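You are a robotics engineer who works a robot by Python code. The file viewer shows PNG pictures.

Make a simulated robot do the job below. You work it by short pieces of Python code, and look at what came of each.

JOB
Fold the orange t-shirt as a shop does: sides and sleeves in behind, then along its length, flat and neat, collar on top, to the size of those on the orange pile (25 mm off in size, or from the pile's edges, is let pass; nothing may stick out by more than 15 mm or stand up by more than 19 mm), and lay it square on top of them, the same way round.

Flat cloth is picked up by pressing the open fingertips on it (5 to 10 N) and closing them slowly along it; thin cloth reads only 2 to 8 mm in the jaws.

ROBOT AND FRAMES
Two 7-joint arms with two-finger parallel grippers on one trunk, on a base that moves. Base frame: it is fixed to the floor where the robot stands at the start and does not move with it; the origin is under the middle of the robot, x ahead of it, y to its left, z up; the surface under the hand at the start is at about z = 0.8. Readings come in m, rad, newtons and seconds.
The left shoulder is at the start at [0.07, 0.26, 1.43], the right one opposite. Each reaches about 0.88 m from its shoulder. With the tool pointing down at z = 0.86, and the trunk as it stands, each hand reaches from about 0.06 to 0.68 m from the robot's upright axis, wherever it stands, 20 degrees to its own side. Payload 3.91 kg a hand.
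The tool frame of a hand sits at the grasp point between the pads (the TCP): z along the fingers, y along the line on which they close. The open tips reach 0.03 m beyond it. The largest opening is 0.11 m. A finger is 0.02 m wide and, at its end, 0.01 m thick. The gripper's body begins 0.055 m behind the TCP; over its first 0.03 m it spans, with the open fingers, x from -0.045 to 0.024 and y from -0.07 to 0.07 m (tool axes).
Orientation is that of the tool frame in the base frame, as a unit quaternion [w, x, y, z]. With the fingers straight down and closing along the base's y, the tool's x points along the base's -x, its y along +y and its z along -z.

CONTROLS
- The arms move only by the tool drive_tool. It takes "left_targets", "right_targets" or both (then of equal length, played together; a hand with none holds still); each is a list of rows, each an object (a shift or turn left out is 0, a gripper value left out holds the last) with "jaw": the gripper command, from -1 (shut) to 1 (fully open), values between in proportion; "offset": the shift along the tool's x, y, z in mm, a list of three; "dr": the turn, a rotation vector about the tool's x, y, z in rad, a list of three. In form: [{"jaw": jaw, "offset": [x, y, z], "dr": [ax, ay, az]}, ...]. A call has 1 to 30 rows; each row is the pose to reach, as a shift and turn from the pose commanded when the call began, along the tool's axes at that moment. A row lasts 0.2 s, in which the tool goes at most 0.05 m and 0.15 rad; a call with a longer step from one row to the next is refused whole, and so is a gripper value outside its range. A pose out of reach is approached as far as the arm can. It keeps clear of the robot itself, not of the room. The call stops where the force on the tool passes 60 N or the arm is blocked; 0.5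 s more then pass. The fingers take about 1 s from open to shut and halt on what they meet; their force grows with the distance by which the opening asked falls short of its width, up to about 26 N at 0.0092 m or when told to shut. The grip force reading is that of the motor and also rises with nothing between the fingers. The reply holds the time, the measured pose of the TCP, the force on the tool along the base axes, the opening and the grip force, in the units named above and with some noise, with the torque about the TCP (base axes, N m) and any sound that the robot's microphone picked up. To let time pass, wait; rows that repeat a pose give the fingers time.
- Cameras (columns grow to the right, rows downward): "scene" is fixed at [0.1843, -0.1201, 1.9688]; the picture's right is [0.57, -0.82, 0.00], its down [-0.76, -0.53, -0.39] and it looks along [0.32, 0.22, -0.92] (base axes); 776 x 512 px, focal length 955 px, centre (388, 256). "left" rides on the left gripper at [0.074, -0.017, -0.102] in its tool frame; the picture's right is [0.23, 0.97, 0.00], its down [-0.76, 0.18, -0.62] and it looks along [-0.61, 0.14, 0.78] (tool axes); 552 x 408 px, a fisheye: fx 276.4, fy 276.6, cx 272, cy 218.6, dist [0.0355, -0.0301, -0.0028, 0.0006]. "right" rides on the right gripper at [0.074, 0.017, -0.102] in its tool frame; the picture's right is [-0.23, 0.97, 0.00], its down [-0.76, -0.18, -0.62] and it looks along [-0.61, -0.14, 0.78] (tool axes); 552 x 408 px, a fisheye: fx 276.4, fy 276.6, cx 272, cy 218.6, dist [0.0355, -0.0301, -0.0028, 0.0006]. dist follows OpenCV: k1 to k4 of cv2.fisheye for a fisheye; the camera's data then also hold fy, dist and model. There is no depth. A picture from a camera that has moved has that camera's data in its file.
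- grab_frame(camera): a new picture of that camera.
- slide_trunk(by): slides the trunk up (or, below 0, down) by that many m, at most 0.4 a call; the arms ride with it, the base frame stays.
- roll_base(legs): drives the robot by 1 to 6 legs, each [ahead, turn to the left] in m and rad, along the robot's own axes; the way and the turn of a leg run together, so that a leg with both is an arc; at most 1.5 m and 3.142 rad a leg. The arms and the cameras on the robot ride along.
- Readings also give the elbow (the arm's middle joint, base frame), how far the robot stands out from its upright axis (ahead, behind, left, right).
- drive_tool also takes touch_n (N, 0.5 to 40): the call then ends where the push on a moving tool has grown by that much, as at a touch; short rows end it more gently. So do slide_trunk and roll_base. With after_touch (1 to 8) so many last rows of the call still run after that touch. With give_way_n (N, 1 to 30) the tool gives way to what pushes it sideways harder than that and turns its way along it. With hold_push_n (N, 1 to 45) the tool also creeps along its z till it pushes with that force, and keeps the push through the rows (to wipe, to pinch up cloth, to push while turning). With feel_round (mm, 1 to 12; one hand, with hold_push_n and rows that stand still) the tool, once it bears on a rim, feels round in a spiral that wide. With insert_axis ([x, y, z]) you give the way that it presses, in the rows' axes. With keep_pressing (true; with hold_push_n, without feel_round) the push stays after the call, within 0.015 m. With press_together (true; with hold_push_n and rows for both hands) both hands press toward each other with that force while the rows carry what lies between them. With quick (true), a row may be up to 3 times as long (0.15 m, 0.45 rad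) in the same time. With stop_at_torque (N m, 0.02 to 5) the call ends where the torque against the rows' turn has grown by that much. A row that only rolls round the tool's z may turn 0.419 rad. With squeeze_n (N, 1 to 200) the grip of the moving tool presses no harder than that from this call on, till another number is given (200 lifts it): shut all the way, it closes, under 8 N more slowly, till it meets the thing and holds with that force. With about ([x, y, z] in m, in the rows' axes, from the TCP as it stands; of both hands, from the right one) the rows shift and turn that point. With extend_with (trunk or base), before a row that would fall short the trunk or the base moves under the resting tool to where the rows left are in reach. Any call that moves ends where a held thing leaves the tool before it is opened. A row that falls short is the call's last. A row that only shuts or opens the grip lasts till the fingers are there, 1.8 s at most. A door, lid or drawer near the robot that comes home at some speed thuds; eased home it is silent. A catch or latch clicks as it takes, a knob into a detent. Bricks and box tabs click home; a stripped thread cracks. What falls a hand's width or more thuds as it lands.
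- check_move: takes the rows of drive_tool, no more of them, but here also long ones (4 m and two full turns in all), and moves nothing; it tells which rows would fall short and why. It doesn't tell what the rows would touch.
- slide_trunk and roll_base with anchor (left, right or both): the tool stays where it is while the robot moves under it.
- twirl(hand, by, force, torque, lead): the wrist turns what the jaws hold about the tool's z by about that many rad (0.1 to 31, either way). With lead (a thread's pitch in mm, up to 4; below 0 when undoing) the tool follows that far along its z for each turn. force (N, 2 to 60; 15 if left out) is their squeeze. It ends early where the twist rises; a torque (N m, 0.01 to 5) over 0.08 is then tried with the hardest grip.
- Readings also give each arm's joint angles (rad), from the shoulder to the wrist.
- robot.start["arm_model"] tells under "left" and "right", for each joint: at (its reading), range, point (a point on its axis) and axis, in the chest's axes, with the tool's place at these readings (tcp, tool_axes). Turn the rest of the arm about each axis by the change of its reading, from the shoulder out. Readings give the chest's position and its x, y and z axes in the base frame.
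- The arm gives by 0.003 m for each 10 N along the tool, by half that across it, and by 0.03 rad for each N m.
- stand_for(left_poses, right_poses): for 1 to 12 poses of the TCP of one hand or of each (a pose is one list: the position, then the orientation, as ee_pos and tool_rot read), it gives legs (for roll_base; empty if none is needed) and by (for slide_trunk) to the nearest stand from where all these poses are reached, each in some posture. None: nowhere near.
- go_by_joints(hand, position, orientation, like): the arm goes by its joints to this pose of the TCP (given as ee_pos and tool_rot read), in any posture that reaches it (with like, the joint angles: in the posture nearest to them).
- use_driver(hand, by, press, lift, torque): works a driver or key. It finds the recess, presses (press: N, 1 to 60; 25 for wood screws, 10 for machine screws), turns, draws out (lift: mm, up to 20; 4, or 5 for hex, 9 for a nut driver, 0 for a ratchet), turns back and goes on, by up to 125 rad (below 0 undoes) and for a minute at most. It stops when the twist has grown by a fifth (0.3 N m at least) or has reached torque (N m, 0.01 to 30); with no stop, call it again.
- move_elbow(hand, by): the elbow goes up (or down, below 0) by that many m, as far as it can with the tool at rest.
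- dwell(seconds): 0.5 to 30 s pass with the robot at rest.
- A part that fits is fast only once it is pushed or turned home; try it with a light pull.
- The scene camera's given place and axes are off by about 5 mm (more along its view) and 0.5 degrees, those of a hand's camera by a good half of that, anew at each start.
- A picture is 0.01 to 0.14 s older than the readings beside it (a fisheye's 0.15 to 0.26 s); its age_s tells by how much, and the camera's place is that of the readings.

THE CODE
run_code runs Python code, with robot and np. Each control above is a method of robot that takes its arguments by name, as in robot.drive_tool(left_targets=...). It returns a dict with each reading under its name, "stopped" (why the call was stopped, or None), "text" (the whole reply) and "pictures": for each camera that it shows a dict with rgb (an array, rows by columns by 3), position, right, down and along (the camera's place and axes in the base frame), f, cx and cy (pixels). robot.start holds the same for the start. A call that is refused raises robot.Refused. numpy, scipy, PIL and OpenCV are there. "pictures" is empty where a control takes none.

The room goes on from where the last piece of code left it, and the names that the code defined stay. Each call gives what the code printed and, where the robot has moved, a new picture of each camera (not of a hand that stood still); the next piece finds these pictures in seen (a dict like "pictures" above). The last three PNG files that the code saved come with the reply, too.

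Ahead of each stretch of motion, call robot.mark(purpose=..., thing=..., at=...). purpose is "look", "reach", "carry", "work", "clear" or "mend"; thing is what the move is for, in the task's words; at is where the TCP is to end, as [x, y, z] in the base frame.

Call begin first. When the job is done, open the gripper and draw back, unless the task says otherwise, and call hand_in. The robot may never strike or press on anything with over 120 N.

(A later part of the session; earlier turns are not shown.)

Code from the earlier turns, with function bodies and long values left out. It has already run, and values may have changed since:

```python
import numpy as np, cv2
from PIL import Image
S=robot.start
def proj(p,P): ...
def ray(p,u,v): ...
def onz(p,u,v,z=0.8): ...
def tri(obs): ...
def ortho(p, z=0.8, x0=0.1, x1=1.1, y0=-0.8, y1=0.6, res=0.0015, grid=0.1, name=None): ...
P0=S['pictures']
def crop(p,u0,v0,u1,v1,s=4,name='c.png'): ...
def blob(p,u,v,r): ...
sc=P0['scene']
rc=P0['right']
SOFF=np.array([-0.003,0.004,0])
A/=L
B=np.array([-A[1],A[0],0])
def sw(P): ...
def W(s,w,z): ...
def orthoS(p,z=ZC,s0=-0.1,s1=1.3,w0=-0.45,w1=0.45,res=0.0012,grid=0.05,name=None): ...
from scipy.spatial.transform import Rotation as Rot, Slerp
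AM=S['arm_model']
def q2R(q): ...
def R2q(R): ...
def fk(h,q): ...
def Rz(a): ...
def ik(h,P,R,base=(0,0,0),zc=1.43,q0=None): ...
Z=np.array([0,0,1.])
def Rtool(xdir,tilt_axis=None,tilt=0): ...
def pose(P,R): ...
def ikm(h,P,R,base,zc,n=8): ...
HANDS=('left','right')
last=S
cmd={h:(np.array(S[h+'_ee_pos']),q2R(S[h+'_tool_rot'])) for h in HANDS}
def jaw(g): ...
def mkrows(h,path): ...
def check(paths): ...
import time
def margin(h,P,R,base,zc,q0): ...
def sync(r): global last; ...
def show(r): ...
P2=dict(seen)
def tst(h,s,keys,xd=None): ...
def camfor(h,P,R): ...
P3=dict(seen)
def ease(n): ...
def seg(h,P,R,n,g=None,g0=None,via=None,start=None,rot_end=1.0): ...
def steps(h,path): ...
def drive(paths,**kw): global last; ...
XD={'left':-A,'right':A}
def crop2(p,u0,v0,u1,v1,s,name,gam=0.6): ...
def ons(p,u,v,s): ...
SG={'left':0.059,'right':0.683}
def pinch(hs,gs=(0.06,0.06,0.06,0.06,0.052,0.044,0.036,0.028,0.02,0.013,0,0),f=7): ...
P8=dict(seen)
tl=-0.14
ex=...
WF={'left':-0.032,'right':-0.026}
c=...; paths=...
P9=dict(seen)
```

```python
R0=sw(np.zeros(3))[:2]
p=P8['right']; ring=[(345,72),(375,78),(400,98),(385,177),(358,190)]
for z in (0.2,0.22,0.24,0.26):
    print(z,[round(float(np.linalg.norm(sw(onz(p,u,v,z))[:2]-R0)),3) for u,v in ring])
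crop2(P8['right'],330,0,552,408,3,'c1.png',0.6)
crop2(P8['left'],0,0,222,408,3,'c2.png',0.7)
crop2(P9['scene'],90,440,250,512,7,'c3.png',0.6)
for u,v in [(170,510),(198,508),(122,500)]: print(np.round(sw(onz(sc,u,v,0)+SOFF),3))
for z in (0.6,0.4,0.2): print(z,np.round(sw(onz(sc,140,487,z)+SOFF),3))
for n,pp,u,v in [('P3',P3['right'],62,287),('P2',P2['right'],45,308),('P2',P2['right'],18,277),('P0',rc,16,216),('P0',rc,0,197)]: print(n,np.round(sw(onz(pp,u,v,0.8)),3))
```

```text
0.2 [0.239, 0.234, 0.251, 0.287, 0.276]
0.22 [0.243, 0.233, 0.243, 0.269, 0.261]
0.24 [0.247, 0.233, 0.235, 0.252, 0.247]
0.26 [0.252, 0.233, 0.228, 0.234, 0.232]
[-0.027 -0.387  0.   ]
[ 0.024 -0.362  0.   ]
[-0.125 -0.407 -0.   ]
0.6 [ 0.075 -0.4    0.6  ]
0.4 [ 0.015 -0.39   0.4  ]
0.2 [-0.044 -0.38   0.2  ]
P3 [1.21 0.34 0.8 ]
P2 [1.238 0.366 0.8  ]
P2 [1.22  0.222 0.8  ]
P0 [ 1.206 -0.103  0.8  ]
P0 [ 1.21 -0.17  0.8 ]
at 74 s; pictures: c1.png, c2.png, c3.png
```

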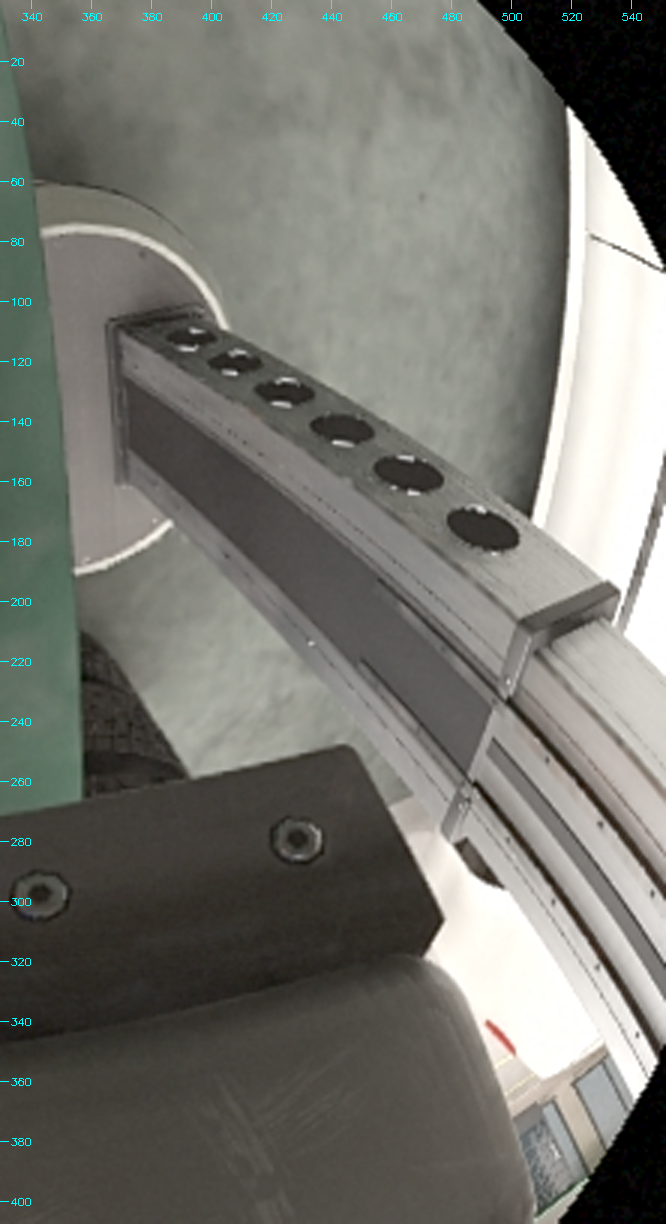

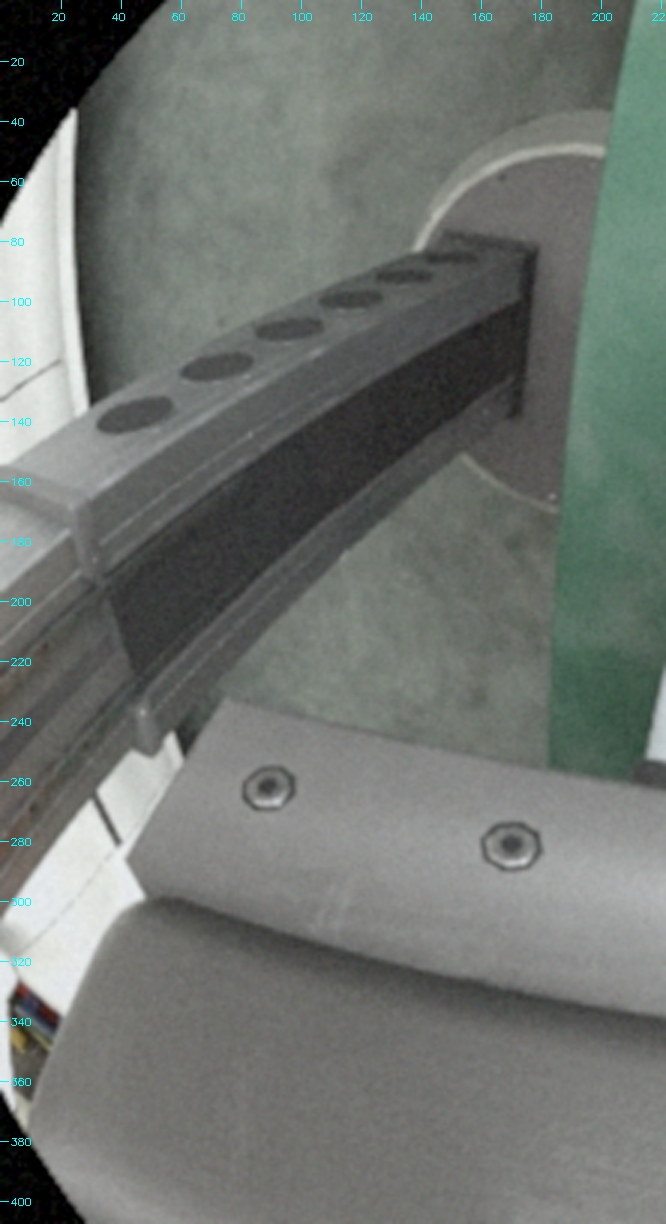

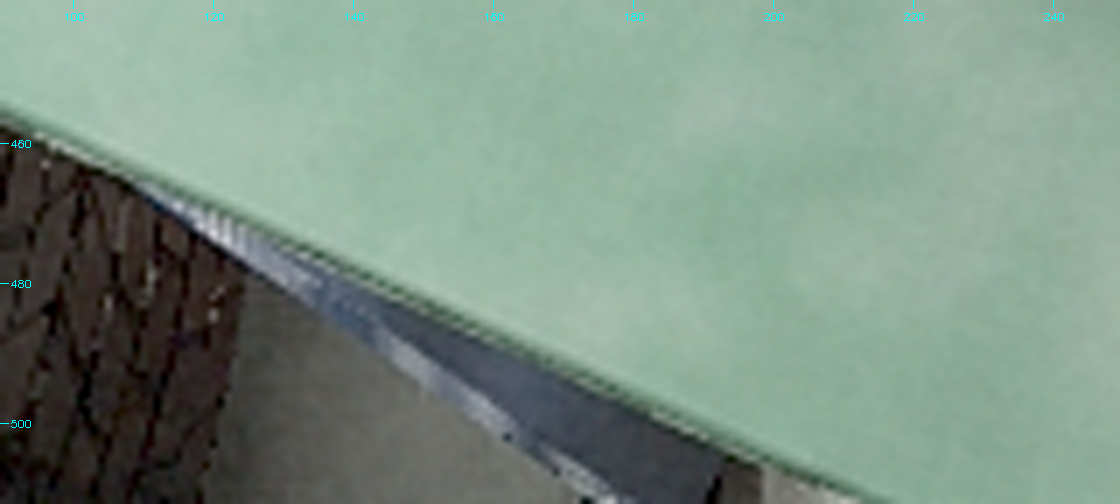

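```python
ang=np.radians(7); A2=np.cos(ang)*A+np.sin(ang)*B; B2=-np.sin(ang)*A+np.cos(ang)*B; O2=W(0.79,0.003,0)
def W2(s,w,z): return O2+s*A2+w*B2+Z*z
HB=np.arctan2(B[1],B[0])
def stand(s,w,th): P=W(s,w,0); return (P[0],P[1],HB-np.radians(th))
qL=np.array([1.665,0.85,-1.93,1.97,-1.28,-0.05,-0.5]); qR=np.array([1.665,0.85,-1.93,1.97,-1.28,-0.05,2.0])
# tilt>0 about B2: fingers point toward?
print(Rtool(B2,B2,0.3)[:,2]@A2)
def ev(b,zc,keys):
    out=[]
    for h,w,xd,q in (('left',0.113,B2,qL),('right',-0.113,-B2,qR)):
        o=[]
        for s,z,t in keys:
            q,e,d=margin(h,W2(s,w,z),Rtool(xd,B2,t),b,zc,q); o.append('%3.0f(j%d %.2f)'%(e*1000,d.argmin()+1,d.min()))
        out.append(h[0]+' '+' '.join(o))
    return ' | '.join(out)
keys=[(0.0,1.25,0),(0.02,1.2,0.1),(0.17,1.06,0.2),(0.345,0.91,0.1),(0.345,0.91,0.35)]
for s,w in [(0.85,-0.50),(0.87,-0.54)]:
  for th in (35,45,55):
    for zc in (1.43,1.35,1.27):
        print(s,w,th,zc,ev(stand(s,w,th),zc,keys))
```

```text
-0.29552020666133955
0.85 -0.5 35 1.43 l   0(j5 0.21)   0(j5 0.23)   0(j3 0.30)  43(j3 0.01)  77(j3 0.00) | r  49(j2 -0.10)  36(j2 -0.07)   0(j2 0.13)   0(j2 0.26)   0(j2 0.26)
0.85 -0.5 35 1.35 l   0(j5 0.14)   0(j5 0.17)   0(j5 0.27)  24(j3 0.01)  59(j3 0.00) | r  43(j2 -0.09)  32(j2 -0.06)   0(j2 0.15)   0(j2 0.30)   0(j2 0.37)
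0.85 -0.5 35 1.27 l   0(j5 0.08)   0(j5 0.12)   0(j3 0.23)  12(j3 0.02)  48(j3 0.01) | r  38(j2 -0.08)  26(j2 -0.05)   0(j2 0.16)   0(j2 0.34)   0(j2 0.42)
0.85 -0.5 45 1.43 l   0(j5 0.02)   0(j5 0.10)   0(j3 0.30)  13(j3 0.02)  49(j3 0.01) | r  71(j2 -0.17)  60(j2 -0.13)  13(j2 -0.01)  13(j2 0.01)  11(j2 0.01)
0.85 -0.5 45 1.35 l   6(j5 0.00)   0(j5 0.02)   0(j5 0.25)   1(j3 0.17)  32(j3 0.01) | r  62(j2 -0.15)  54(j2 -0.12)  12(j2 -0.01)   0(j2 0.03)   0(j2 0.04)
0.85 -0.5 45 1.27 l  18(j5 -0.03)   6(j5 0.00)   0(j5 0.19)   0(j3 0.30)  21(j3 0.01) | r  54(j2 -0.13)  46(j2 -0.11)  10(j2 -0.00)   0(j2 0.09)   0(j2 0.13)
0.85 -0.5 55 1.43 l  54(j5 -0.09)  24(j5 -0.03)   0(j5 0.29)   0(j3 0.30)  22(j3 0.01) | r  90(j2 -0.23)  83(j2 -0.20)  42(j2 -0.07)  31(j2 -0.05)  39(j2 -0.07)
0.85 -0.5 55 1.35 l  64(j5 -0.13)  43(j5 -0.08)   0(j5 0.19)   0(j3 0.30)   5(j3 0.02) | r  77(j2 -0.21)  74(j2 -0.19)  41(j2 -0.07)  33(j2 -0.02)  35(j2 -0.03)
0.85 -0.5 55 1.27 l  75(j5 -0.14)  53(j5 -0.11)   0(j5 0.10)   0(j3 0.30)   0(j3 0.11) | r  68(j2 -0.18)  64(j2 -0.16)  38(j2 -0.07)  27(j2 -0.02)  25(j2 -0.02)
0.87 -0.54 35 1.43 l   0(j5 0.18)   0(j5 0.21)   0(j5 0.29)  52(j3 0.01)  85(j3 -0.00) | r  64(j2 -0.14)  51(j2 -0.10)   2(j2 0.02)   1(j2 0.02)   1(j3 0.06)
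0.87 -0.54 35 1.35 l   0(j5 0.10)   0(j5 0.14)   0(j5 0.24)  33(j3 0.01)  67(j3 0.00) | r  59(j2 -0.12)  47(j2 -0.09)   0(j2 0.02)   0(j2 0.16)   0(j2 0.20)
0.87 -0.54 35 1.27 l   0(j5 0.03)   0(j5 0.07)   0(j5 0.19)  21(j3 0.01)  56(j3 0.00) | r  55(j2 -0.11)  43(j2 -0.08)   0(j2 0.04)   0(j2 0.22)   0(j2 0.28)
0.87 -0.54 45 1.43 l   0(j5 0.02)   0(j5 0.07)   0(j3 0.30)  22(j3 0.01)  56(j3 0.00) | r  87(j2 -0.20)  76(j2 -0.17)  33(j2 -0.04)  37(j2 -0.02)  33(j2 -0.02)
0.87 -0.54 45 1.35 l  15(j5 -0.02)   0(j5 0.02)   0(j5 0.23)   4(j3 0.02)  39(j3 0.01) | r  79(j2 -0.19)  71(j2 -0.16)  31(j2 -0.04)  23(j2 -0.00)  18(j2 -0.01)
0.87 -0.54 45 1.27 l  28(j5 -0.06)  16(j5 -0.03)   0(j5 0.16)   0(j3 0.21)  29(j3 0.01) | r  73(j2 -0.17)  64(j2 -0.15)  29(j2 -0.04)  14(j2 0.00)   8(j2 0.01)
0.87 -0.54 55 1.43 l  63(j5 -0.11)  32(j5 -0.05)   0(j5 0.28)   1(j3 0.16)  29(j3 0.01) | r 107(j2 -0.27) 100(j2 -0.24)  62(j2 -0.11)  53(j2 -0.08)  61(j2 -0.10)
0.87 -0.54 55 1.35 l  75(j5 -0.17)  53(j5 -0.12)   0(j5 0.16)   0(j3 0.30)  13(j3 0.02) | r  95(j2 -0.25)  91(j2 -0.23)  60(j2 -0.11)  47(j2 -0.09)  50(j2 -0.11)
0.87 -0.54 55 1.27 l  83(j5 -0.19)  64(j5 -0.16)   0(j5 0.06)   0(j3 0.30)   4(j3 0.02) | r  87(j2 -0.22)  82(j2 -0.21)  58(j2 -0.11)  49(j2 -0.05)  46(j2 -0.05)
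at 74 s; pictures: none, as the robot has not moved
```

```python
import itertools
def rod(a,t):
    K=np.array([[0,-a[2],a[1]],[a[2],0,-a[0]],[-a[1],a[0],0]]); return np.eye(3)+np.sin(t)*K+(1-np.cos(t))*K@K
MM={h:(np.array(AM[h]['point']),np.array([np.array(a)/np.linalg.norm(a) for a in AM[h]['axis']]),np.array(AM[h]['at']),np.array(AM[h]['tcp']),np.array(AM[h]['tool_axes']).T) for h in HANDS}
def fkJ(h,q):
    pt,ax,at,tcp,T=MM[h]; R=np.eye(3); t=np.zeros(3); ps=[];as_=[]
    for i in range(7):
        ps.append(R@pt[i]+t); as_.append(R@ax[i]); Ri=rod(ax[i],q[i]-at[i]); t=t+R@(pt[i]-Ri@pt[i]); R=R@Ri
    p=R@tcp+t; ps=np.array(ps); as_=np.array(as_)
    return p,R@T,np.cross(as_,p-ps).T,as_.T,ps
RG=np.array(AM['left']['range']).copy(); RG[3,0]=0.3
def ikz(h,P,zdir,base,zc,q0,mg=0.12):
    # position + finger direction only (roll is free), joints kept mg inside their limits
    Rb=Rz(base[2]); Pl=Rb.T@(P-np.array([base[0],base[1],zc])); zl=Rb.T@zdir
    lo=RG[:,0]+mg; hi=RG[:,1]-mg; q=np.clip(q0,lo,hi)
    for it in range(40):
        p,R,Jp,Jw,ps=fkJ(h,q); z=R[:,2]
        e=np.r_[Pl-p,0.2*(zl-z)]; J=np.vstack([Jp,0.2*np.cross(Jw.T,z).T])
        if np.linalg.norm(e)<3e-4: break
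        free=np.ones(7,bool)
        for k in range(3):
            dq=np.zeros(7); Jf=J[:,free]; dq[free]=Jf.T@np.linalg.solve(Jf@Jf.T+1e-3*np.eye(6)*min(1,20*np.linalg.norm(e)+0.02),e)
            bad=((q<=lo+1e-6)&(dq<0))|((q>=hi-1e-6)&(dq>0))
            if not bad.any(): break
            free&=~bad
        dq*=min(1,0.3/max(1e-9,abs(dq).max())); q=np.clip(q+dq,lo,hi)
    return q,np.linalg.norm(e)
def room(s,w,th):
    d=np.hypot(max(1.14-s,0,s-1.20),max(-0.385-w,0,w+0.33))-0.28
    f=np.array([np.sin(np.radians(th)),np.cos(np.radians(th))]); l=np.array([-f[1],f[0]]); c=9
    for a in (-0.06,-0.21):
        for b in np.linspace(-0.125,0.125,5):
            x=np.array([s,w])+a*f+b*l; c=min(c,np.hypot(max(x[0]-1.21,0),max(-0.40-x[1],0)))
    return d,c
res=[]; t0=time.time()
cands=[(0.83,-0.46),(0.85,-0.50),(0.88,-0.56),(0.94,-0.62),(1.03,-0.675),(1.15,-0.695),(1.28,-0.685),(1.38,-0.64),(1.45,-0.57),(1.50,-0.47),(1.51,-0.35),(1.51,-0.22)]
for s,w in cands:
  for far in HANDS:
    for th in (range(-30,61,10) if s<1.2 else range(-100,21,15)):
        d,c=room(s,w,th)
        if d<0.02 or c<0.025: continue
        b=stand(s,w,th); es=[]
        for (ss,z,t,zc) in [(0.01,1.21,0.0,1.40),(0.345,0.91,0.15,1.25)]:
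            ee=[]
            for h in HANDS:
                ww=0.113 if h==far else -0.113
                q,e=ikz(h,W2(ss,ww,z),Rtool(B2,B2,t)[:,2],b,zc,qL); ee.append(e)
            es+=ee
        res.append((max(es),s,w,th,far,np.round(np.array(es)*1000)))
res.sort(key=lambda x:x[0]); print(time.time()-t0)
for x in res[:30]: print(x[1:])
```

```text
4.725083112716675
(1.51, -0.22, -85, 'right', array([50., 29., 25.,  0.]))
(0.83, -0.46, 30, 'left', array([ 0., 62., 30.,  0.]))
(0.83, -0.46, 20, 'left', array([ 0., 23., 73.,  0.]))
(0.85, -0.5, 20, 'left', array([ 0., 38., 75.,  0.]))
(1.51, -0.22, -70, 'right', array([ 2., 76.,  0.,  0.]))
(0.88, -0.56, 20, 'left', array([ 0., 65., 78.,  0.]))
(0.85, -0.5, 30, 'left', array([ 0., 81., 35.,  0.]))
(1.51, -0.35, -70, 'right', array([46., 84., 34.,  0.]))
(0.83, -0.46, 20, 'right', array([23., 88., 60.,  5.]))
(0.85, -0.5, 10, 'right', array([ 0., 65., 92.,  0.]))
(0.83, -0.46, 40, 'left', array([  0., 100.,   0.,   0.]))
(1.51, -0.22, -70, 'left', array([103.,  85.,  80.,   0.]))
(0.83, -0.46, 10, 'right', array([  0.,  40., 105.,   0.]))
(0.88, -0.56, 10, 'right', array([  0., 106.,  77.,  36.]))
(1.5, -0.47, -70, 'right', array([110., 103., 102.,   0.]))
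(0.88, -0.56, 30, 'left', array([  0., 113.,  49.,   0.]))
(0.83, -0.46, 10, 'left', array([  0.,   0., 114.,   0.]))
(0.88, -0.56, 10, 'left', array([  0.,  20., 115.,   0.]))
(0.85, -0.5, 10, 'left', array([  0.,   0., 115.,   0.]))
(0.85, -0.5, 20, 'right', array([ 12., 116.,  47.,  32.]))
(0.94, -0.62, 0, 'right', array([  0., 116.,  98.,  46.]))
(0.94, -0.62, 20, 'left', array([  0., 117.,  85.,   0.]))
(0.94, -0.62, 10, 'left', array([  0.,  66., 119.,   0.]))
(1.51, -0.35, -85, 'right', array([122.,  45.,  93.,   0.]))
(1.51, -0.22, -100, 'right', array([125.,   0.,  75.,   0.]))
(0.85, -0.5, 40, 'left', array([  0., 125.,   7.,   0.]))
(0.88, -0.56, 0, 'right', array([  0.,  62., 125.,   7.]))
(1.51, -0.35, -55, 'right', array([  8., 128.,   0.,   0.]))
(1.03, -0.675, -10, 'right', array([  0., 130., 112.,  58.]))
(1.51, -0.35, -55, 'left', array([120., 130.,  88.,   0.]))
at 74 s; pictures: none, as the robot has not moved
```

```python
def now_stand():
    c=last['chest position']; ax=np.array(last['chest axes']); return (c[0],c[1],np.arctan2(ax[0][1],ax[0][0])),c[2]
def virt(P,R,b,zc):
    bn,zn=now_stand(); M=Rz(bn[2]-b[2])
    return M@(P-np.array([b[0],b[1],zc]))+np.array([bn[0],bn[1],zn]), M@R, None
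SF=0.371; WG={'left':-0.045,'right':-0.258}; SGN={'left':1,'right':-1}
def Rlay(h,t,out=0):
    R=Rtool(SGN[h]*B2,B2,t)
    return Rot.from_rotvec(A2*out).as_matrix()@R if h=='left' else R
def chain(st,th1,th2,zc2,tl,out,hw=0.113,zc1=1.43,mid=(0.17,1.06)):
    b1=stand(*st,th1); b2=stand(*st,th2); bm=stand(*st,(th1+th2)/2); ps={}
    for h in HANDS:
        Rg=Rtool(SGN[h]*B); w=SGN[h]*hw
        ps[h]=[(W(SF,WG[h],0.93),Rg,None),(W(SF,WG[h],0.835),Rg,None),(W(SF,WG[h],1.22),Rg,None),
          virt(W2(0.0,w,1.27),Rlay(h,0),b1,zc1),virt(W2(0.01,w,1.21),Rlay(h,0),b1,zc1),virt(W2(mid[0],w,mid[1]),Rlay(h,0.1),b1,zc1),
          virt(W2(mid[0],w,mid[1]),Rlay(h,0.1),bm,zc1),virt(W2(mid[0],w,mid[1]),Rlay(h,0.1),b2,zc1),virt(W2(mid[0],w,mid[1]),Rlay(h,0.1),b2,zc2),
          virt(W2(0.34,w,0.915),Rlay(h,tl,out),b2,zc2),virt(W2(0.375,w,0.92),Rlay(h,tl-0.2,out),b2,zc2),virt(W2(0.36,w,1.0),Rlay(h,tl-0.2,out),b2,zc2)]
    return ps
print(now_stand(), Rlay('left',0,0.2)[:,2]@B2)
for a in [((0.85,-0.50),10,40,1.27,0.2,0.0),((0.85,-0.50),10,40,1.27,0.25,0.2),((0.85,-0.50),10,36,1.27,0.2,0.25),((0.84,-0.485),10,40,1.27,0.25,0.15)]:
    print(a); print(check(chain(*a)))
```

```text
((0.0007, 0.0, np.float64(0.21310477057543575)), 1.3857) 0.19866933079506122
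((0.85, -0.5), 10, 40, 1.27, 0.2, 0.0)
left hand would fall short: row 2, 3, 4, 5, 6, 7, 8, 9, 10 (row 2: the arm would meet the robot's body; short by 0.027 m and 0.0 rad; another posture of the arm reaches the last pose; with extend_with the robot looks for a place from which the rows are in reach)
right hand would fall short: row 1, 2, 3, 4, 5, 6, 8, 9, 10 (row 1: joint 5, 7 at its end (1 is at the shoulder); short by 0.039 m and 0.14 rad; another posture of the arm reaches the last pose; with extend_with the robot looks for a place from which the rows are in reach)
((0.85, -0.5), 10, 40, 1.27, 0.25, 0.2)
left hand would fall short: row 2, 3, 4, 5, 6, 7, 8, 9, 10, 12 (row 2: the arm would meet the robot's body; short by 0.027 m and 0.0 rad; another posture of the arm reaches the last pose; with extend_with the robot looks for a place from which the rows are in reach)
right hand would fall short: row 1, 2, 3, 4, 5, 6, 8, 9, 10 (row 1: joint 5, 7 at its end (1 is at the shoulder); short by 0.039 m and 0.14 rad; another posture of the arm reaches the last pose; with extend_with the robot looks for a place from which the rows are in reach)
((0.85, -0.5), 10, 36, 1.27, 0.2, 0.25)
left hand would fall short: row 2, 3, 4, 5, 6, 7, 8, 9, 10 (row 2: the arm would meet the robot's body; short by 0.027 m and 0.0 rad; another posture of the arm reaches the last pose; with extend_with the robot looks for a place from which the rows are in reach)
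right hand would fall short: row 1, 2, 3, 4, 5, 6, 8, 9, 10 (row 1: joint 5, 7 at its end (1 is at the shoulder); short by 0.039 m and 0.14 rad; another posture of the arm reaches the last pose; with extend_with the robot looks for a place from which the rows are in reach)
((0.84, -0.485), 10, 40, 1.27, 0.25, 0.15)
left hand would fall short: row 2, 3, 4, 5, 6, 7, 8, 9, 10, 12 (row 2: the arm would meet the robot's body; short by 0.027 m and 0.0 rad; another posture of the arm reaches the last pose; with extend_with the robot looks for a place from which the rows are in reach)
right hand would fall short: row 1, 2, 3, 4, 5, 6, 8, 9, 10 (row 1: joint 5, 7 at its end (1 is at the shoulder); short by 0.039 m and 0.14 rad; another posture of the arm reaches the last pose; with extend_with the robot looks for a place from which the rows are in reach)
at 74 s; pictures: scene
```

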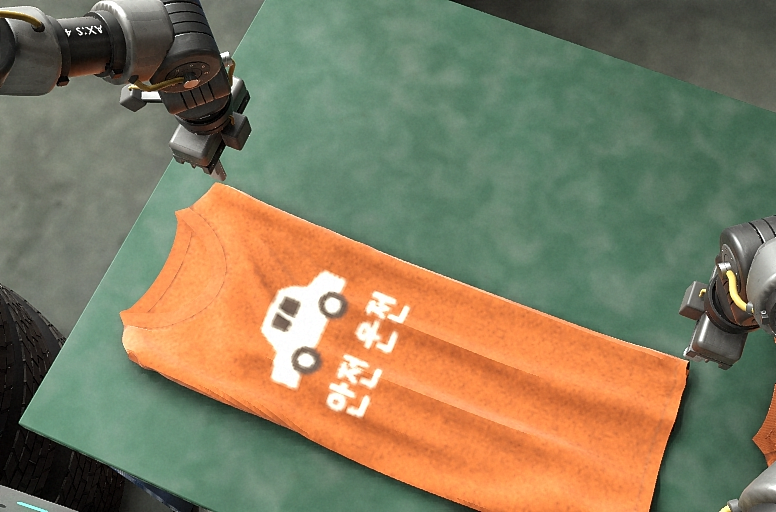

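```python
def Rlay(h,t,out=0):
    R=Rtool(B2,B2,t)
    return Rot.from_rotvec(A2*out).as_matrix()@R if h=='left' else R
def chain(th0,st,th1,th2,zc2,tl,out,hw=0.113,zc1=1.43,mid=(0.17,1.06),zc0=1.3857):
    b0=stand(*R0,th0); b1=stand(*st,th1); b2=stand(*st,th2); bm=stand(*st,(th1+th2)/2); ps={}
    for h in HANDS:
        Rg=Rtool(B); w=SGN[h]*hw
        ps[h]=[virt(W(SF,WG[h],0.93),Rg,b0,zc0),virt(W(SF,WG[h],0.835),Rg,b0,zc0),virt(W(SF,WG[h],1.22),Rg,b0,zc0),
          virt(W2(0.0,w,1.27),Rlay(h,0),b1,zc1),virt(W2(0.01,w,1.21),Rlay(h,0),b1,zc1),virt(W2(mid[0],w,mid[1]),Rlay(h,0.1),b1,zc1),
          virt(W2(mid[0],w,mid[1]),Rlay(h,0.1),bm,zc1),virt(W2(mid[0],w,mid[1]),Rlay(h,0.1),b2,zc1),virt(W2(mid[0],w,mid[1]),Rlay(h,0.1),b2,zc2),
          virt(W2(0.34,w,0.915),Rlay(h,tl,out),b2,zc2),virt(W2(0.375,w,0.92),Rlay(h,tl-0.2,out),b2,zc2),virt(W2(0.36,w,1.0),Rlay(h,tl-0.2,out),b2,zc2)]
    return ps
def short(t): return ' || '.join(l.split('; another')[0].split('; with ext')[0].replace('(1 is at the shoulder)','').replace('hand would fall short','') for l in t.split('\n'))
for a in [(0,(0.85,-0.50),10,40,1.27,0.2,0.1),(15,(0.85,-0.50),10,40,1.27,0.2,0.1)]:
    ps=chain(*a); print(a)
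    for h in HANDS: print('  ',short(check({h:ps[h]})))
    print('   both',short(check(ps)))
```

```text
(0, (0.85, -0.5), 10, 40, 1.27, 0.2, 0.1)
   left : row 2, 3, 4, 5, 6, 7, 8, 9, 10, 12 (row 2: the arm would meet the robot's body; short by 0.03 m and 0.0 rad
   every row is in reach
   both left : row 2, 3, 4, 5, 6, 7, 8, 9, 10, 12 (row 2: the arm would meet the robot's body; short by 0.03 m and 0.0 rad || right : row 4, 8, 9, 10 (row 4: the arm would meet the other arm; short by 0.077 m and 0.157 rad
(15, (0.85, -0.5), 10, 40, 1.27, 0.2, 0.1)
   left : row 6, 10 (row 6: joint 2, 3 at its end ; short by 0.012 m and 0.017 rad
   every row is in reach
   both left : row 6, 10 (row 6: joint 2, 3 at its end ; short by 0.012 m and 0.017 rad
at 74 s; pictures: scene
```

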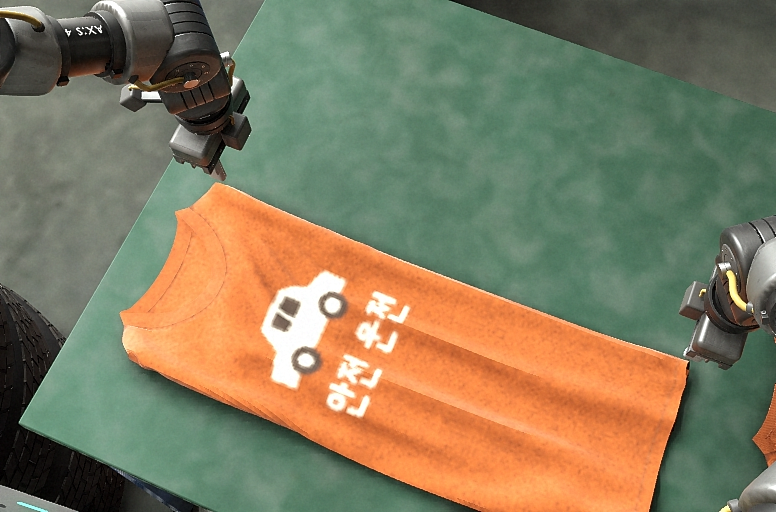

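```python
for a,kw in [((17,(0.85,-0.50),14,42,1.25,0.2,0.2),dict(mid=(0.15,1.08))),
             ((17,(0.85,-0.50),14,44,1.22,0.25,0.2),dict(mid=(0.16,1.07))),
             ((17,(0.84,-0.485),14,42,1.25,0.25,0.2),dict(mid=(0.16,1.07))),
             ((17,(0.84,-0.515),14,42,1.25,0.2,0.2),dict(mid=(0.16,1.07))),
             ((17,(0.85,-0.50),17,45,1.25,0.2,0.2),dict(mid=(0.17,1.06))),
             ((17,(0.85,-0.50),17,40,1.22,0.2,0.3),dict(mid=(0.17,1.06)))]:
    print(a,kw,short(check(chain(*a,**kw))))
```

```text
(17, (0.85, -0.5), 14, 42, 1.25, 0.2, 0.2) {'mid': (0.15, 1.08)} right : row 8, 9 (row 8: joint 2, 5 at its end ; short by 0.027 m and 0.07 rad
(17, (0.85, -0.5), 14, 44, 1.22, 0.25, 0.2) {'mid': (0.16, 1.07)} right : row 8, 9 (row 8: joint 2, 5 at its end ; short by 0.036 m and 0.087 rad
(17, (0.84, -0.485), 14, 42, 1.25, 0.25, 0.2) {'mid': (0.16, 1.07)} every row is in reach
(17, (0.84, -0.515), 14, 42, 1.25, 0.2, 0.2) {'mid': (0.16, 1.07)} right : row 8, 9 (row 8: joint 2, 5 at its end ; short by 0.025 m and 0.052 rad
(17, (0.85, -0.5), 17, 45, 1.25, 0.2, 0.2) {'mid': (0.17, 1.06)} right : row 4, 8, 9, 10 (row 4: the arm would meet the robot's body; short by 0.01 m and 0.017 rad
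(17, (0.85, -0.5), 17, 40, 1.22, 0.2, 0.3) {'mid': (0.17, 1.06)} right : row 4 (row 4: the arm would meet the robot's body; short by 0.01 m and 0.017 rad
at 74 s; pictures: scene
```

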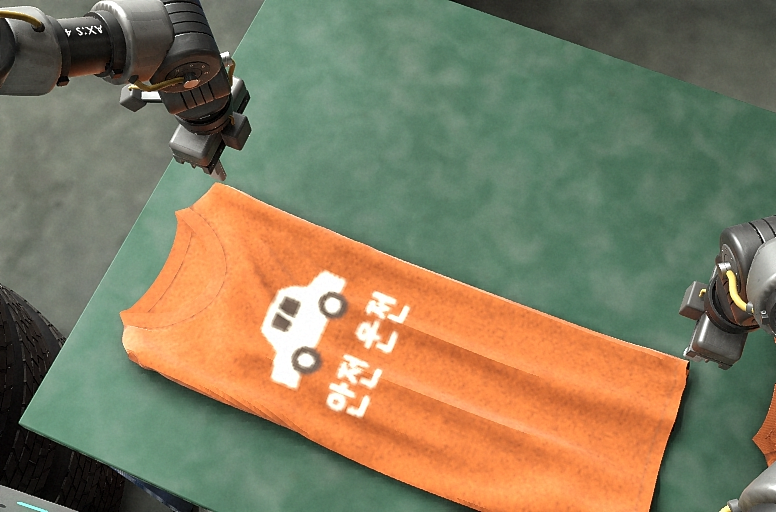

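```python
SF=0.371; WG={'left':-0.046,'right':-0.257}
robot.mark(purpose='reach',thing='orange t-shirt, middle of the strip',at=[float(x) for x in W(SF,WG['right'],0.838)])
b0=stand(*R0,17); Rg=Rtool(B)
Pl,Rl,_=virt(W(SF,WG['left'],0.93),Rg,b0,last['chest position'][2])
paths={'left':seg('left',Pl,Rl,16,g=0.07,g0=0.04),'right':seg('right',W(SF,WG['right'],0.93),Rg,16,g=0.07,g0=0.04,via=W(0.56,-0.16,0.96))}
print([steps(h,paths[h]) for h in HANDS]); c=check(paths); print(c)
if 'every row' in c:
    r=drive(paths)
    if not r['stopped']:
        r=robot.roll_base(legs=[[0,float(b0[2]-now_stand()[0][2])]],anchor='right'); sync(r); show(r)
```

```text
[(np.float64(0.013), 0.107), (np.float64(0.035), 0.131)]
every row is in reach
stopped None t 78.0
left sw [ 0.2015 -0.0583  0.9305] z. [-0.002  0.006] x. [-0.293  0.956] F [ 0.1  0.2 -0.3] gap 0.069 0.1 q [1.489, 0.124, -2.218, 1.265, -0.916, 0.101, -0.066]
right sw [ 0.3711 -0.258   0.9305] z. [ 0.004 -0.004] x. [-0.004  1.   ] F [-0.3  0.1  0.1] gap 0.069 0.0 q [1.436, -0.024, -2.159, 1.854, -1.038, -0.279, 0.264]
[-0.0017, 0.0008, 0.209] [0.0003, 0.0001, 1.3845] [0.66, 0.28, 0.36, 0.33]
stopped None t 81.2
left sw [ 0.3704 -0.0453  0.9313] z. [0.002 0.004] x. [-0.002  1.   ] F [ 0.2  0.3 -0.3] gap 0.069 0.0 q [1.487, 0.129, -2.21, 1.265, -0.923, 0.099, -0.072]
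right sw [ 0.371  -0.2584  0.9308] z. [ 0.001 -0.006] x. [-0.  1.] F [0.1 0.3 0.1] gap 0.069 0.1 q [1.419, -0.293, -2.129, 1.576, -1.059, -0.141, 0.003]
[0.0029, 0.0002, -0.077] [0.0004, 0.0005, 1.3845] [0.66, 0.28, 0.37, 0.33]
at 81 s; pictures: scene, right, left
```

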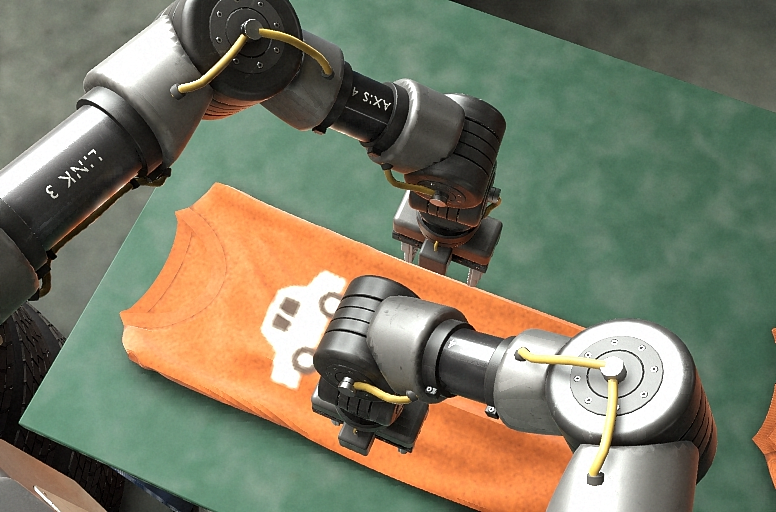

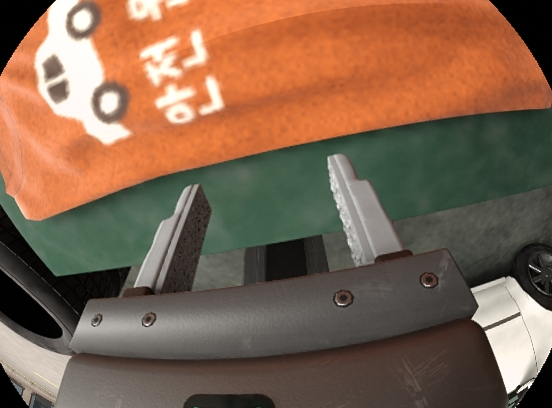

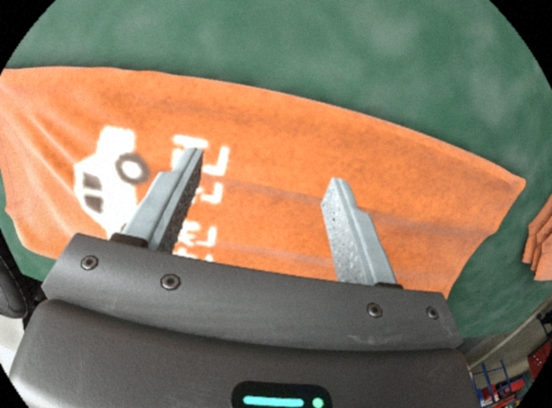

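```python
P10=dict(seen)
orthoS(seen['left'],0.812,-0.05,0.78,-0.36,0.05,0.0008,grid=0.05,name='c1.png');orthoS(seen['right'],0.812,-0.05,0.78,-0.36,0.05,0.0008,grid=0.05,name='c2.png')
print('car',[np.round(sw(onz(P8['right'],u,v,z)),2) for u,v,z in [(519,50,0.2),(512,160,0.2),(519,50,0.0)]], np.round(sw(onz(seen['right'],515,275,0.0)),2),np.round(sw(onz(seen['right'],480,305,0.2)),2))
X,e=tri([(seen['left'],*blob(seen['left'],130,168,6)),(seen['right'],*blob(seen['right'],84,18,7))]); print(sw(X),e)
X,e=tri([(seen['left'],526,183),(P9['right'],281,123)]); print('far hem',sw(X),e)
```

```text
car [array([ 0.65, -1.68,  0.2 ]), array([-0.03, -1.71,  0.2 ]), array([ 0.62, -1.97,  0.  ])] [ 2.11 -2.09  0.  ] [ 1.55 -1.99  0.2 ]
[ 0.24438187 -0.11439591  0.8129447 ] [array([-0.3,  0.1]), array([ 0.4, -0.2])]
far hem [ 0.69118679 -0.00779236  0.81453718] [array([ 2.6, -3.5]), array([ 8.6, -0.5])]
at 81 s; pictures: c1.png, c2.png
```

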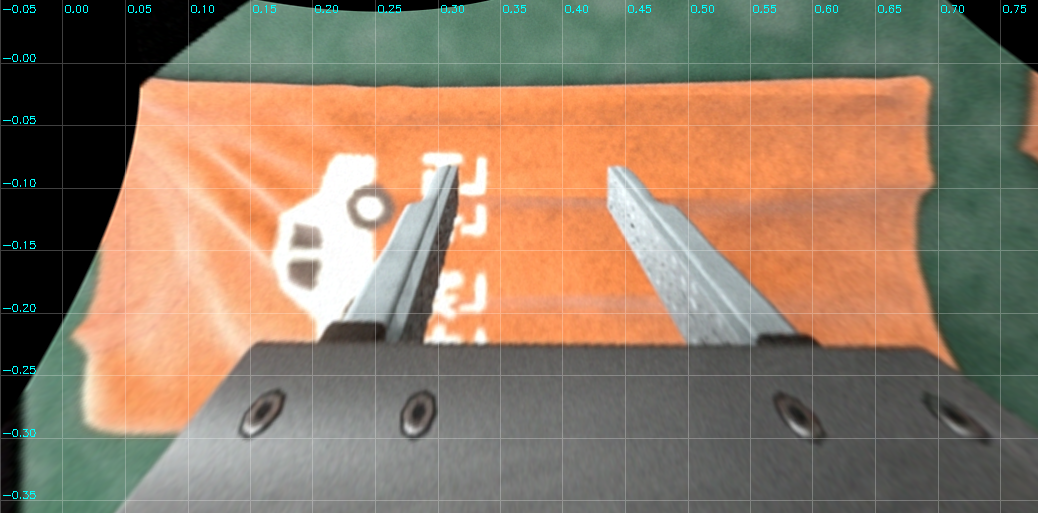

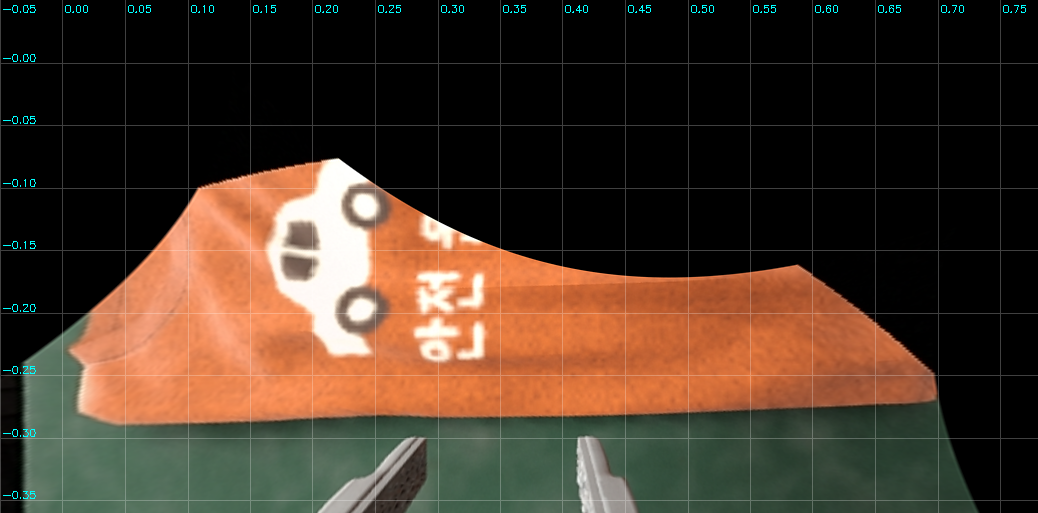

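```python
def tips(r,h):
    P=np.array(r[h+'_ee_pos']); R=q2R(r[h+'_tool_rot']); g=r[h+'_finger_gap']/2
    return [P+R@np.array([x,sg*(g+dy),0.03]) for sg in(-1,1) for x,dy in((-0.01,0),(0.01,0),(0.01,0.01),(-0.01,0.01))]
def overlay(p,pp,u0,v0,u1,v1,s,name):
    im=cv2.resize(p['rgb'][v0:v1,u0:u1],None,fx=s,fy=s,interpolation=cv2.INTER_CUBIC)
    for P in pp:
        u,v=proj(p,P-(SOFF if p.get('model')!='fisheye' else 0)); cv2.circle(im,(int((u-u0+0.5)*s),int((v-v0+0.5)*s)),3,(0,255,255),-1)
    Image.fromarray(im).save(name)
overlay(seen['scene'],tips(last,'left'),380,210,510,310,7,'c1.png')
overlay(seen['left'],tips(last,'left'),150,120,400,260,4,'c2.png')
overlay(seen['right'],tips(last,'right'),150,120,400,260,4,'c3.png')
print(last['chest axes'],now_stand())
for h in HANDS:
    p=seen[h]; R=q2R(last[h+'_tool_rot']); print(h,np.round(R.T@(p['position']-last[h+'_ee_pos']),4),np.round(R.T@p['along'],3))
    p=P0[h]; R=q2R(S[h+'_tool_rot']); print(h,np.round(R.T@(p['position']-S[h+'_ee_pos']),4),np.round(R.T@p['along'],3))
```

```text
[[0.9966, -0.0818, -0.0002], [0.0818, 0.9966, -0.0004], [0.0002, 0.0004, 1.0]] ((0.0004, 0.0005, np.float64(-0.08189548882386019)), 1.3845)
left [ 0.0729 -0.0171 -0.1021] [-0.609  0.139  0.781]
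left [ 0.0744 -0.017  -0.1022] [-0.606  0.142  0.783]
right [ 0.074   0.0174 -0.1023] [-0.608 -0.142  0.781]
right [ 0.0731  0.0168 -0.1024] [-0.606 -0.14   0.783]
at 81 s; pictures: c1.png, c2.png, c3.png
```

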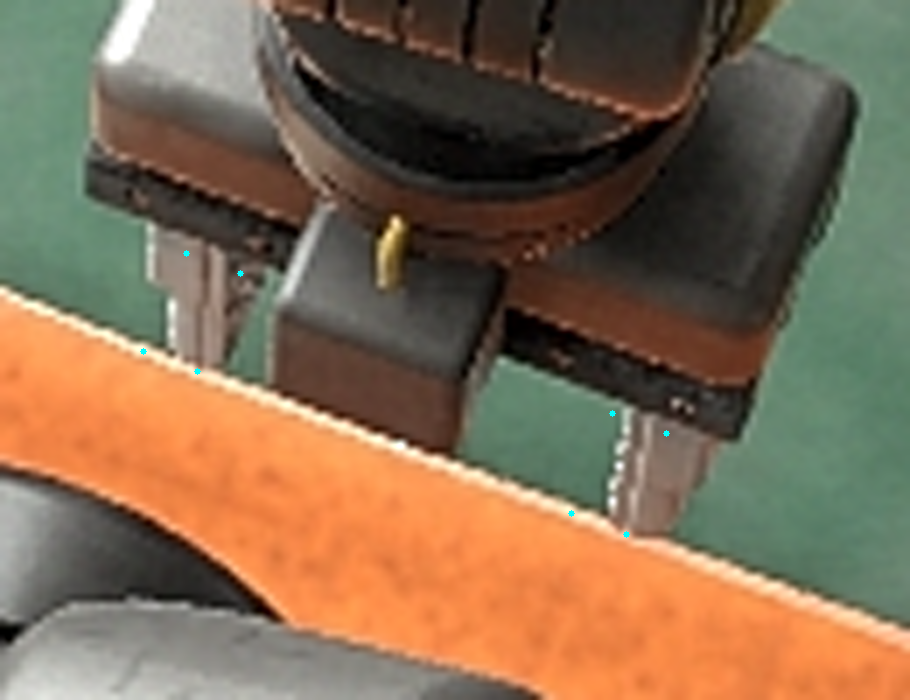

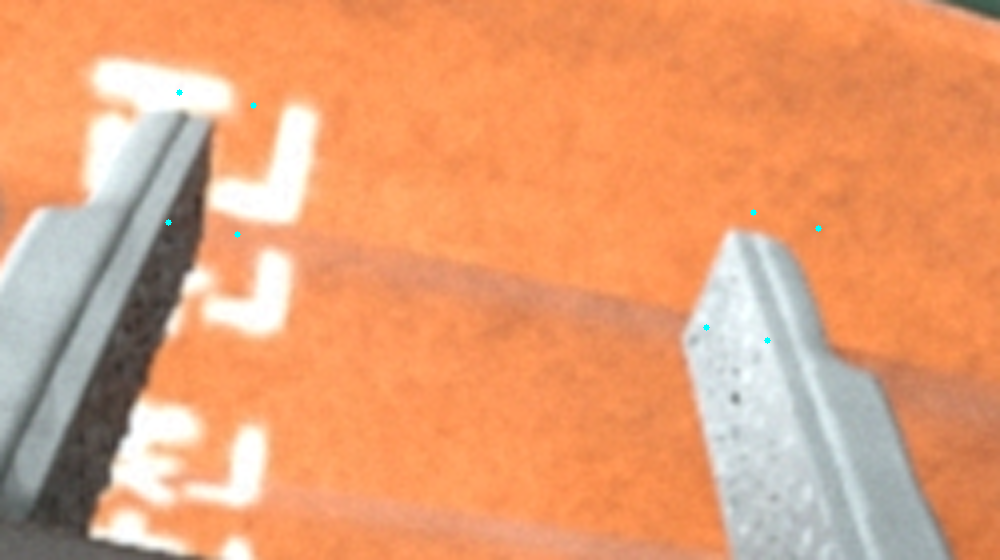

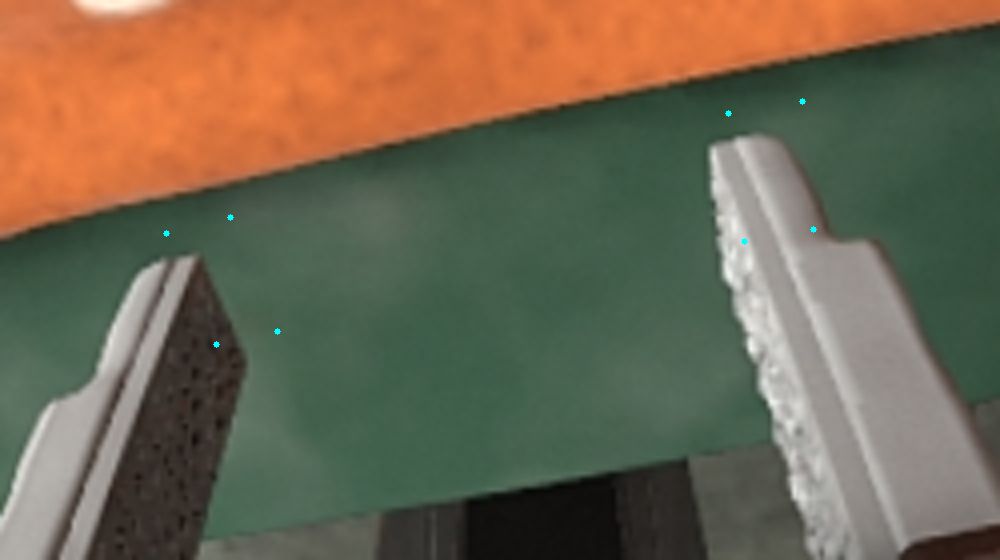

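```python
SF=0.367; WG={'left':-0.045,'right':-0.258}
paths={h:seg(h,W(SF,WG[h],0.845),Rg,7) for h in HANDS}
c=check({h:paths[h]+[(W(SF,WG[h],0.828),Rg,None)] for h in HANDS}); print(c)
if 'every row' in c:
    r=drive(paths)
    robot.mark(purpose='work',thing='orange t-shirt, pinch the cross fold line',at=[float(x) for x in W(SF,WG['right'],0.835)])
    r=pinch(HANDS,gs=(0.07,0.07,0.07,0.07,0.06,0.05,0.04,0.03,0.02,0,0),f=8)
```

```text
every row is in reach
stopped None t 83.8
left sw [ 0.3678 -0.0447  0.8446] z. [-0.002  0.   ] x. [-0.  1.] F [0.  0.2 0. ] gap 0.069 0.0 q [1.286, 0.059, -2.229, 0.974, -0.855, 0.105, -0.22]
right sw [ 0.3669 -0.2582  0.845 ] z. [-0.002  0.   ] x. [-0.002  1.   ] F [-0.2 -0.1  0. ] gap 0.069 0.0 q [1.114, -0.255, -2.037, 1.283, -1.119, -0.328, -0.304]
[0.0029, 0.0002, -0.077] [0.0003, 0.0001, 1.3849] [0.66, 0.28, 0.34, 0.33]
stopped None t 87.5
left sw [ 0.3678 -0.0445  0.8343] z. [-0.002  0.   ] x. [-0.004  1.   ] F [-0.4 -1.2  7.2] gap 0.008 16.4 q [1.258, 0.042, -2.238, 0.916, -0.845, 0.122, -0.241]
right sw [ 0.3665 -0.259   0.8346] z. [-0.004 -0.002] x. [-0.006  1.   ] F [-1.  -0.5  8.3] gap 0.008 20.1 q [1.094, -0.26, -2.051, 1.244, -1.094, -0.323, -0.337]
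[0.0029, 0.0002, -0.077] [-0.0013, -0.0003, 1.3849] [0.66, 0.28, 0.34, 0.33]
at 88 s; pictures: scene, right, left
```

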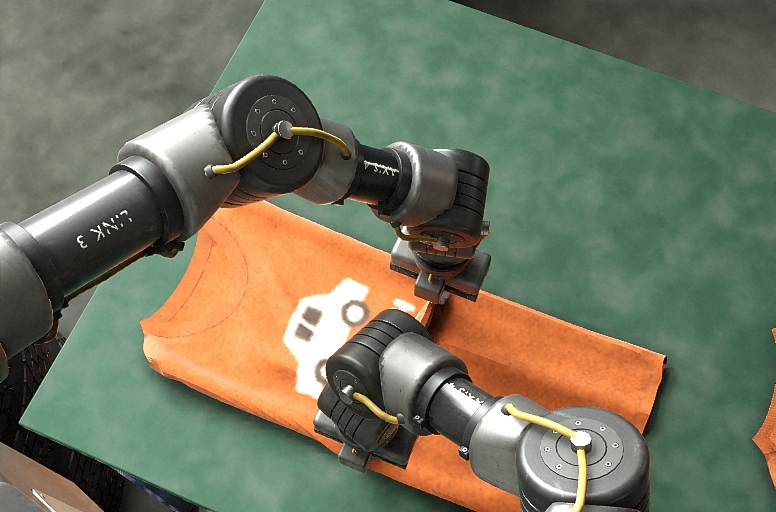

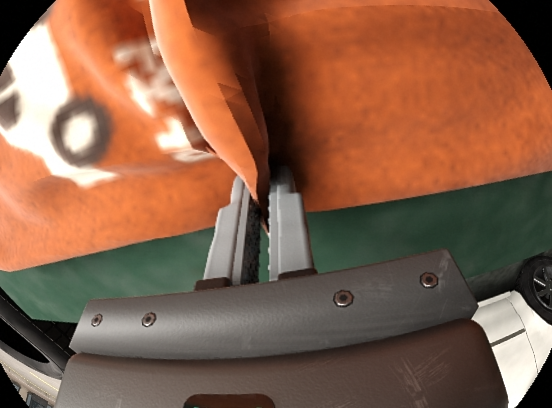

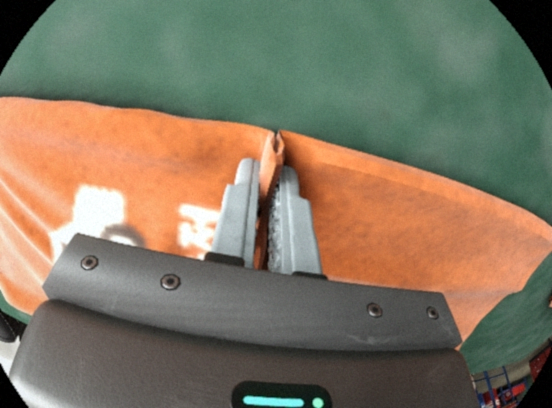

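```python
robot.mark(purpose='work',thing='orange t-shirt, fold along its length',at=[float(x) for x in W(0.31,-0.262,1.22)])
ST=(0.838,-0.487); HW=0.1108
b1=stand(*ST,14); paths={}
for h in HANDS:
    P,R,_=virt(W2(0.0,SGN[h]*HW,1.265),Rlay(h,0),b1,1.43)
    print(h,np.round(sw(P),3))
    paths[h]=seg(h,P,R,24,via=W(SF+0.01,WG[h]+SGN[h]*0.004,1.16))
c=check(paths); print(c)
if 'every row' in c: r=drive(paths)
```

```text
left [ 0.301 -0.021  1.22 ]
right [ 0.316 -0.242  1.22 ]
every row is in reach
stopped None t 92.5
left sw [ 0.3004 -0.0209  1.216 ] z. [ 0.002 -0.002] x. [-0.058  0.998] F [ 0.3 -0.3 -1. ] gap 0.008 15.9 q [2.023, 0.384, -2.047, 1.602, -1.258, 0.408, -0.031]
right sw [ 0.3143 -0.2415  1.2168] z. [0.004 0.002] x. [-0.061  0.998] F [-0.3  0.3 -0.8] gap 0.008 20.4 q [2.061, -0.335, -1.728, 1.695, -1.192, 0.415, 0.143]
[0.0029, 0.0002, -0.077] [0.0002, 0.0004, 1.3854] [0.66, 0.28, 0.46, 0.33]
at 93 s; pictures: scene, right, left
```

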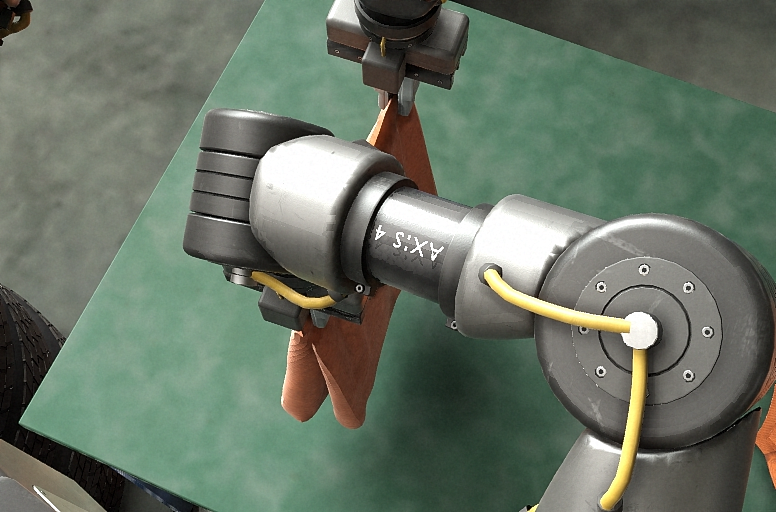

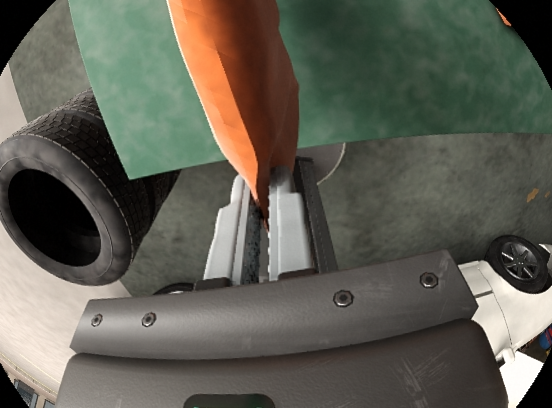

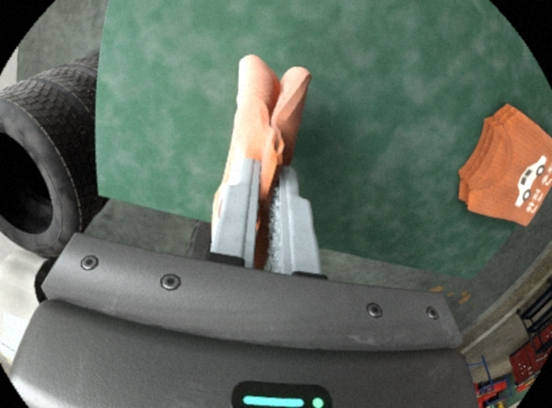

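```python
P11=dict(seen)
robot.mark(purpose='carry',thing='orange t-shirt to the orange pile',at=[float(x) for x in W2(0.34,-HW,0.915)])
r=robot.slide_trunk(by=0.044); sync(r)
b,zc=now_stand()
r=robot.roll_base(legs=[[0,float(HB-np.radians(84)-b[2])],[0.40,0]]); sync(r); show(r)
b,zc=now_stand(); print(sw(np.array([b[0],b[1],zc])),np.degrees(HB-b[2]))
```

```text
stopped None t 100.0
left sw [ 1.2751 -0.3148  1.2584] z. [-0.007 -0.002] x. [0.894 0.449] F [ 0.5 -0.  -0.8] gap 0.0077 15.6 q [2.025, 0.384, -2.051, 1.6, -1.258, 0.414, -0.031]
right sw [ 1.0783 -0.415   1.2601] z. [-0.001 -0.004] x. [0.895 0.446] F [ 0.4  0.  -0.4] gap 0.0077 19.8 q [2.065, -0.333, -1.728, 1.693, -1.189, 0.422, 0.145]
[0.1291, -0.3808, -1.247] [0.1293, -0.3861, 1.4284] [0.66, 0.28, 0.46, 0.33]
[ 0.73495153 -0.57876309  1.4284    ] 83.88312516329903
at 100 s; pictures: scene, right, left
```

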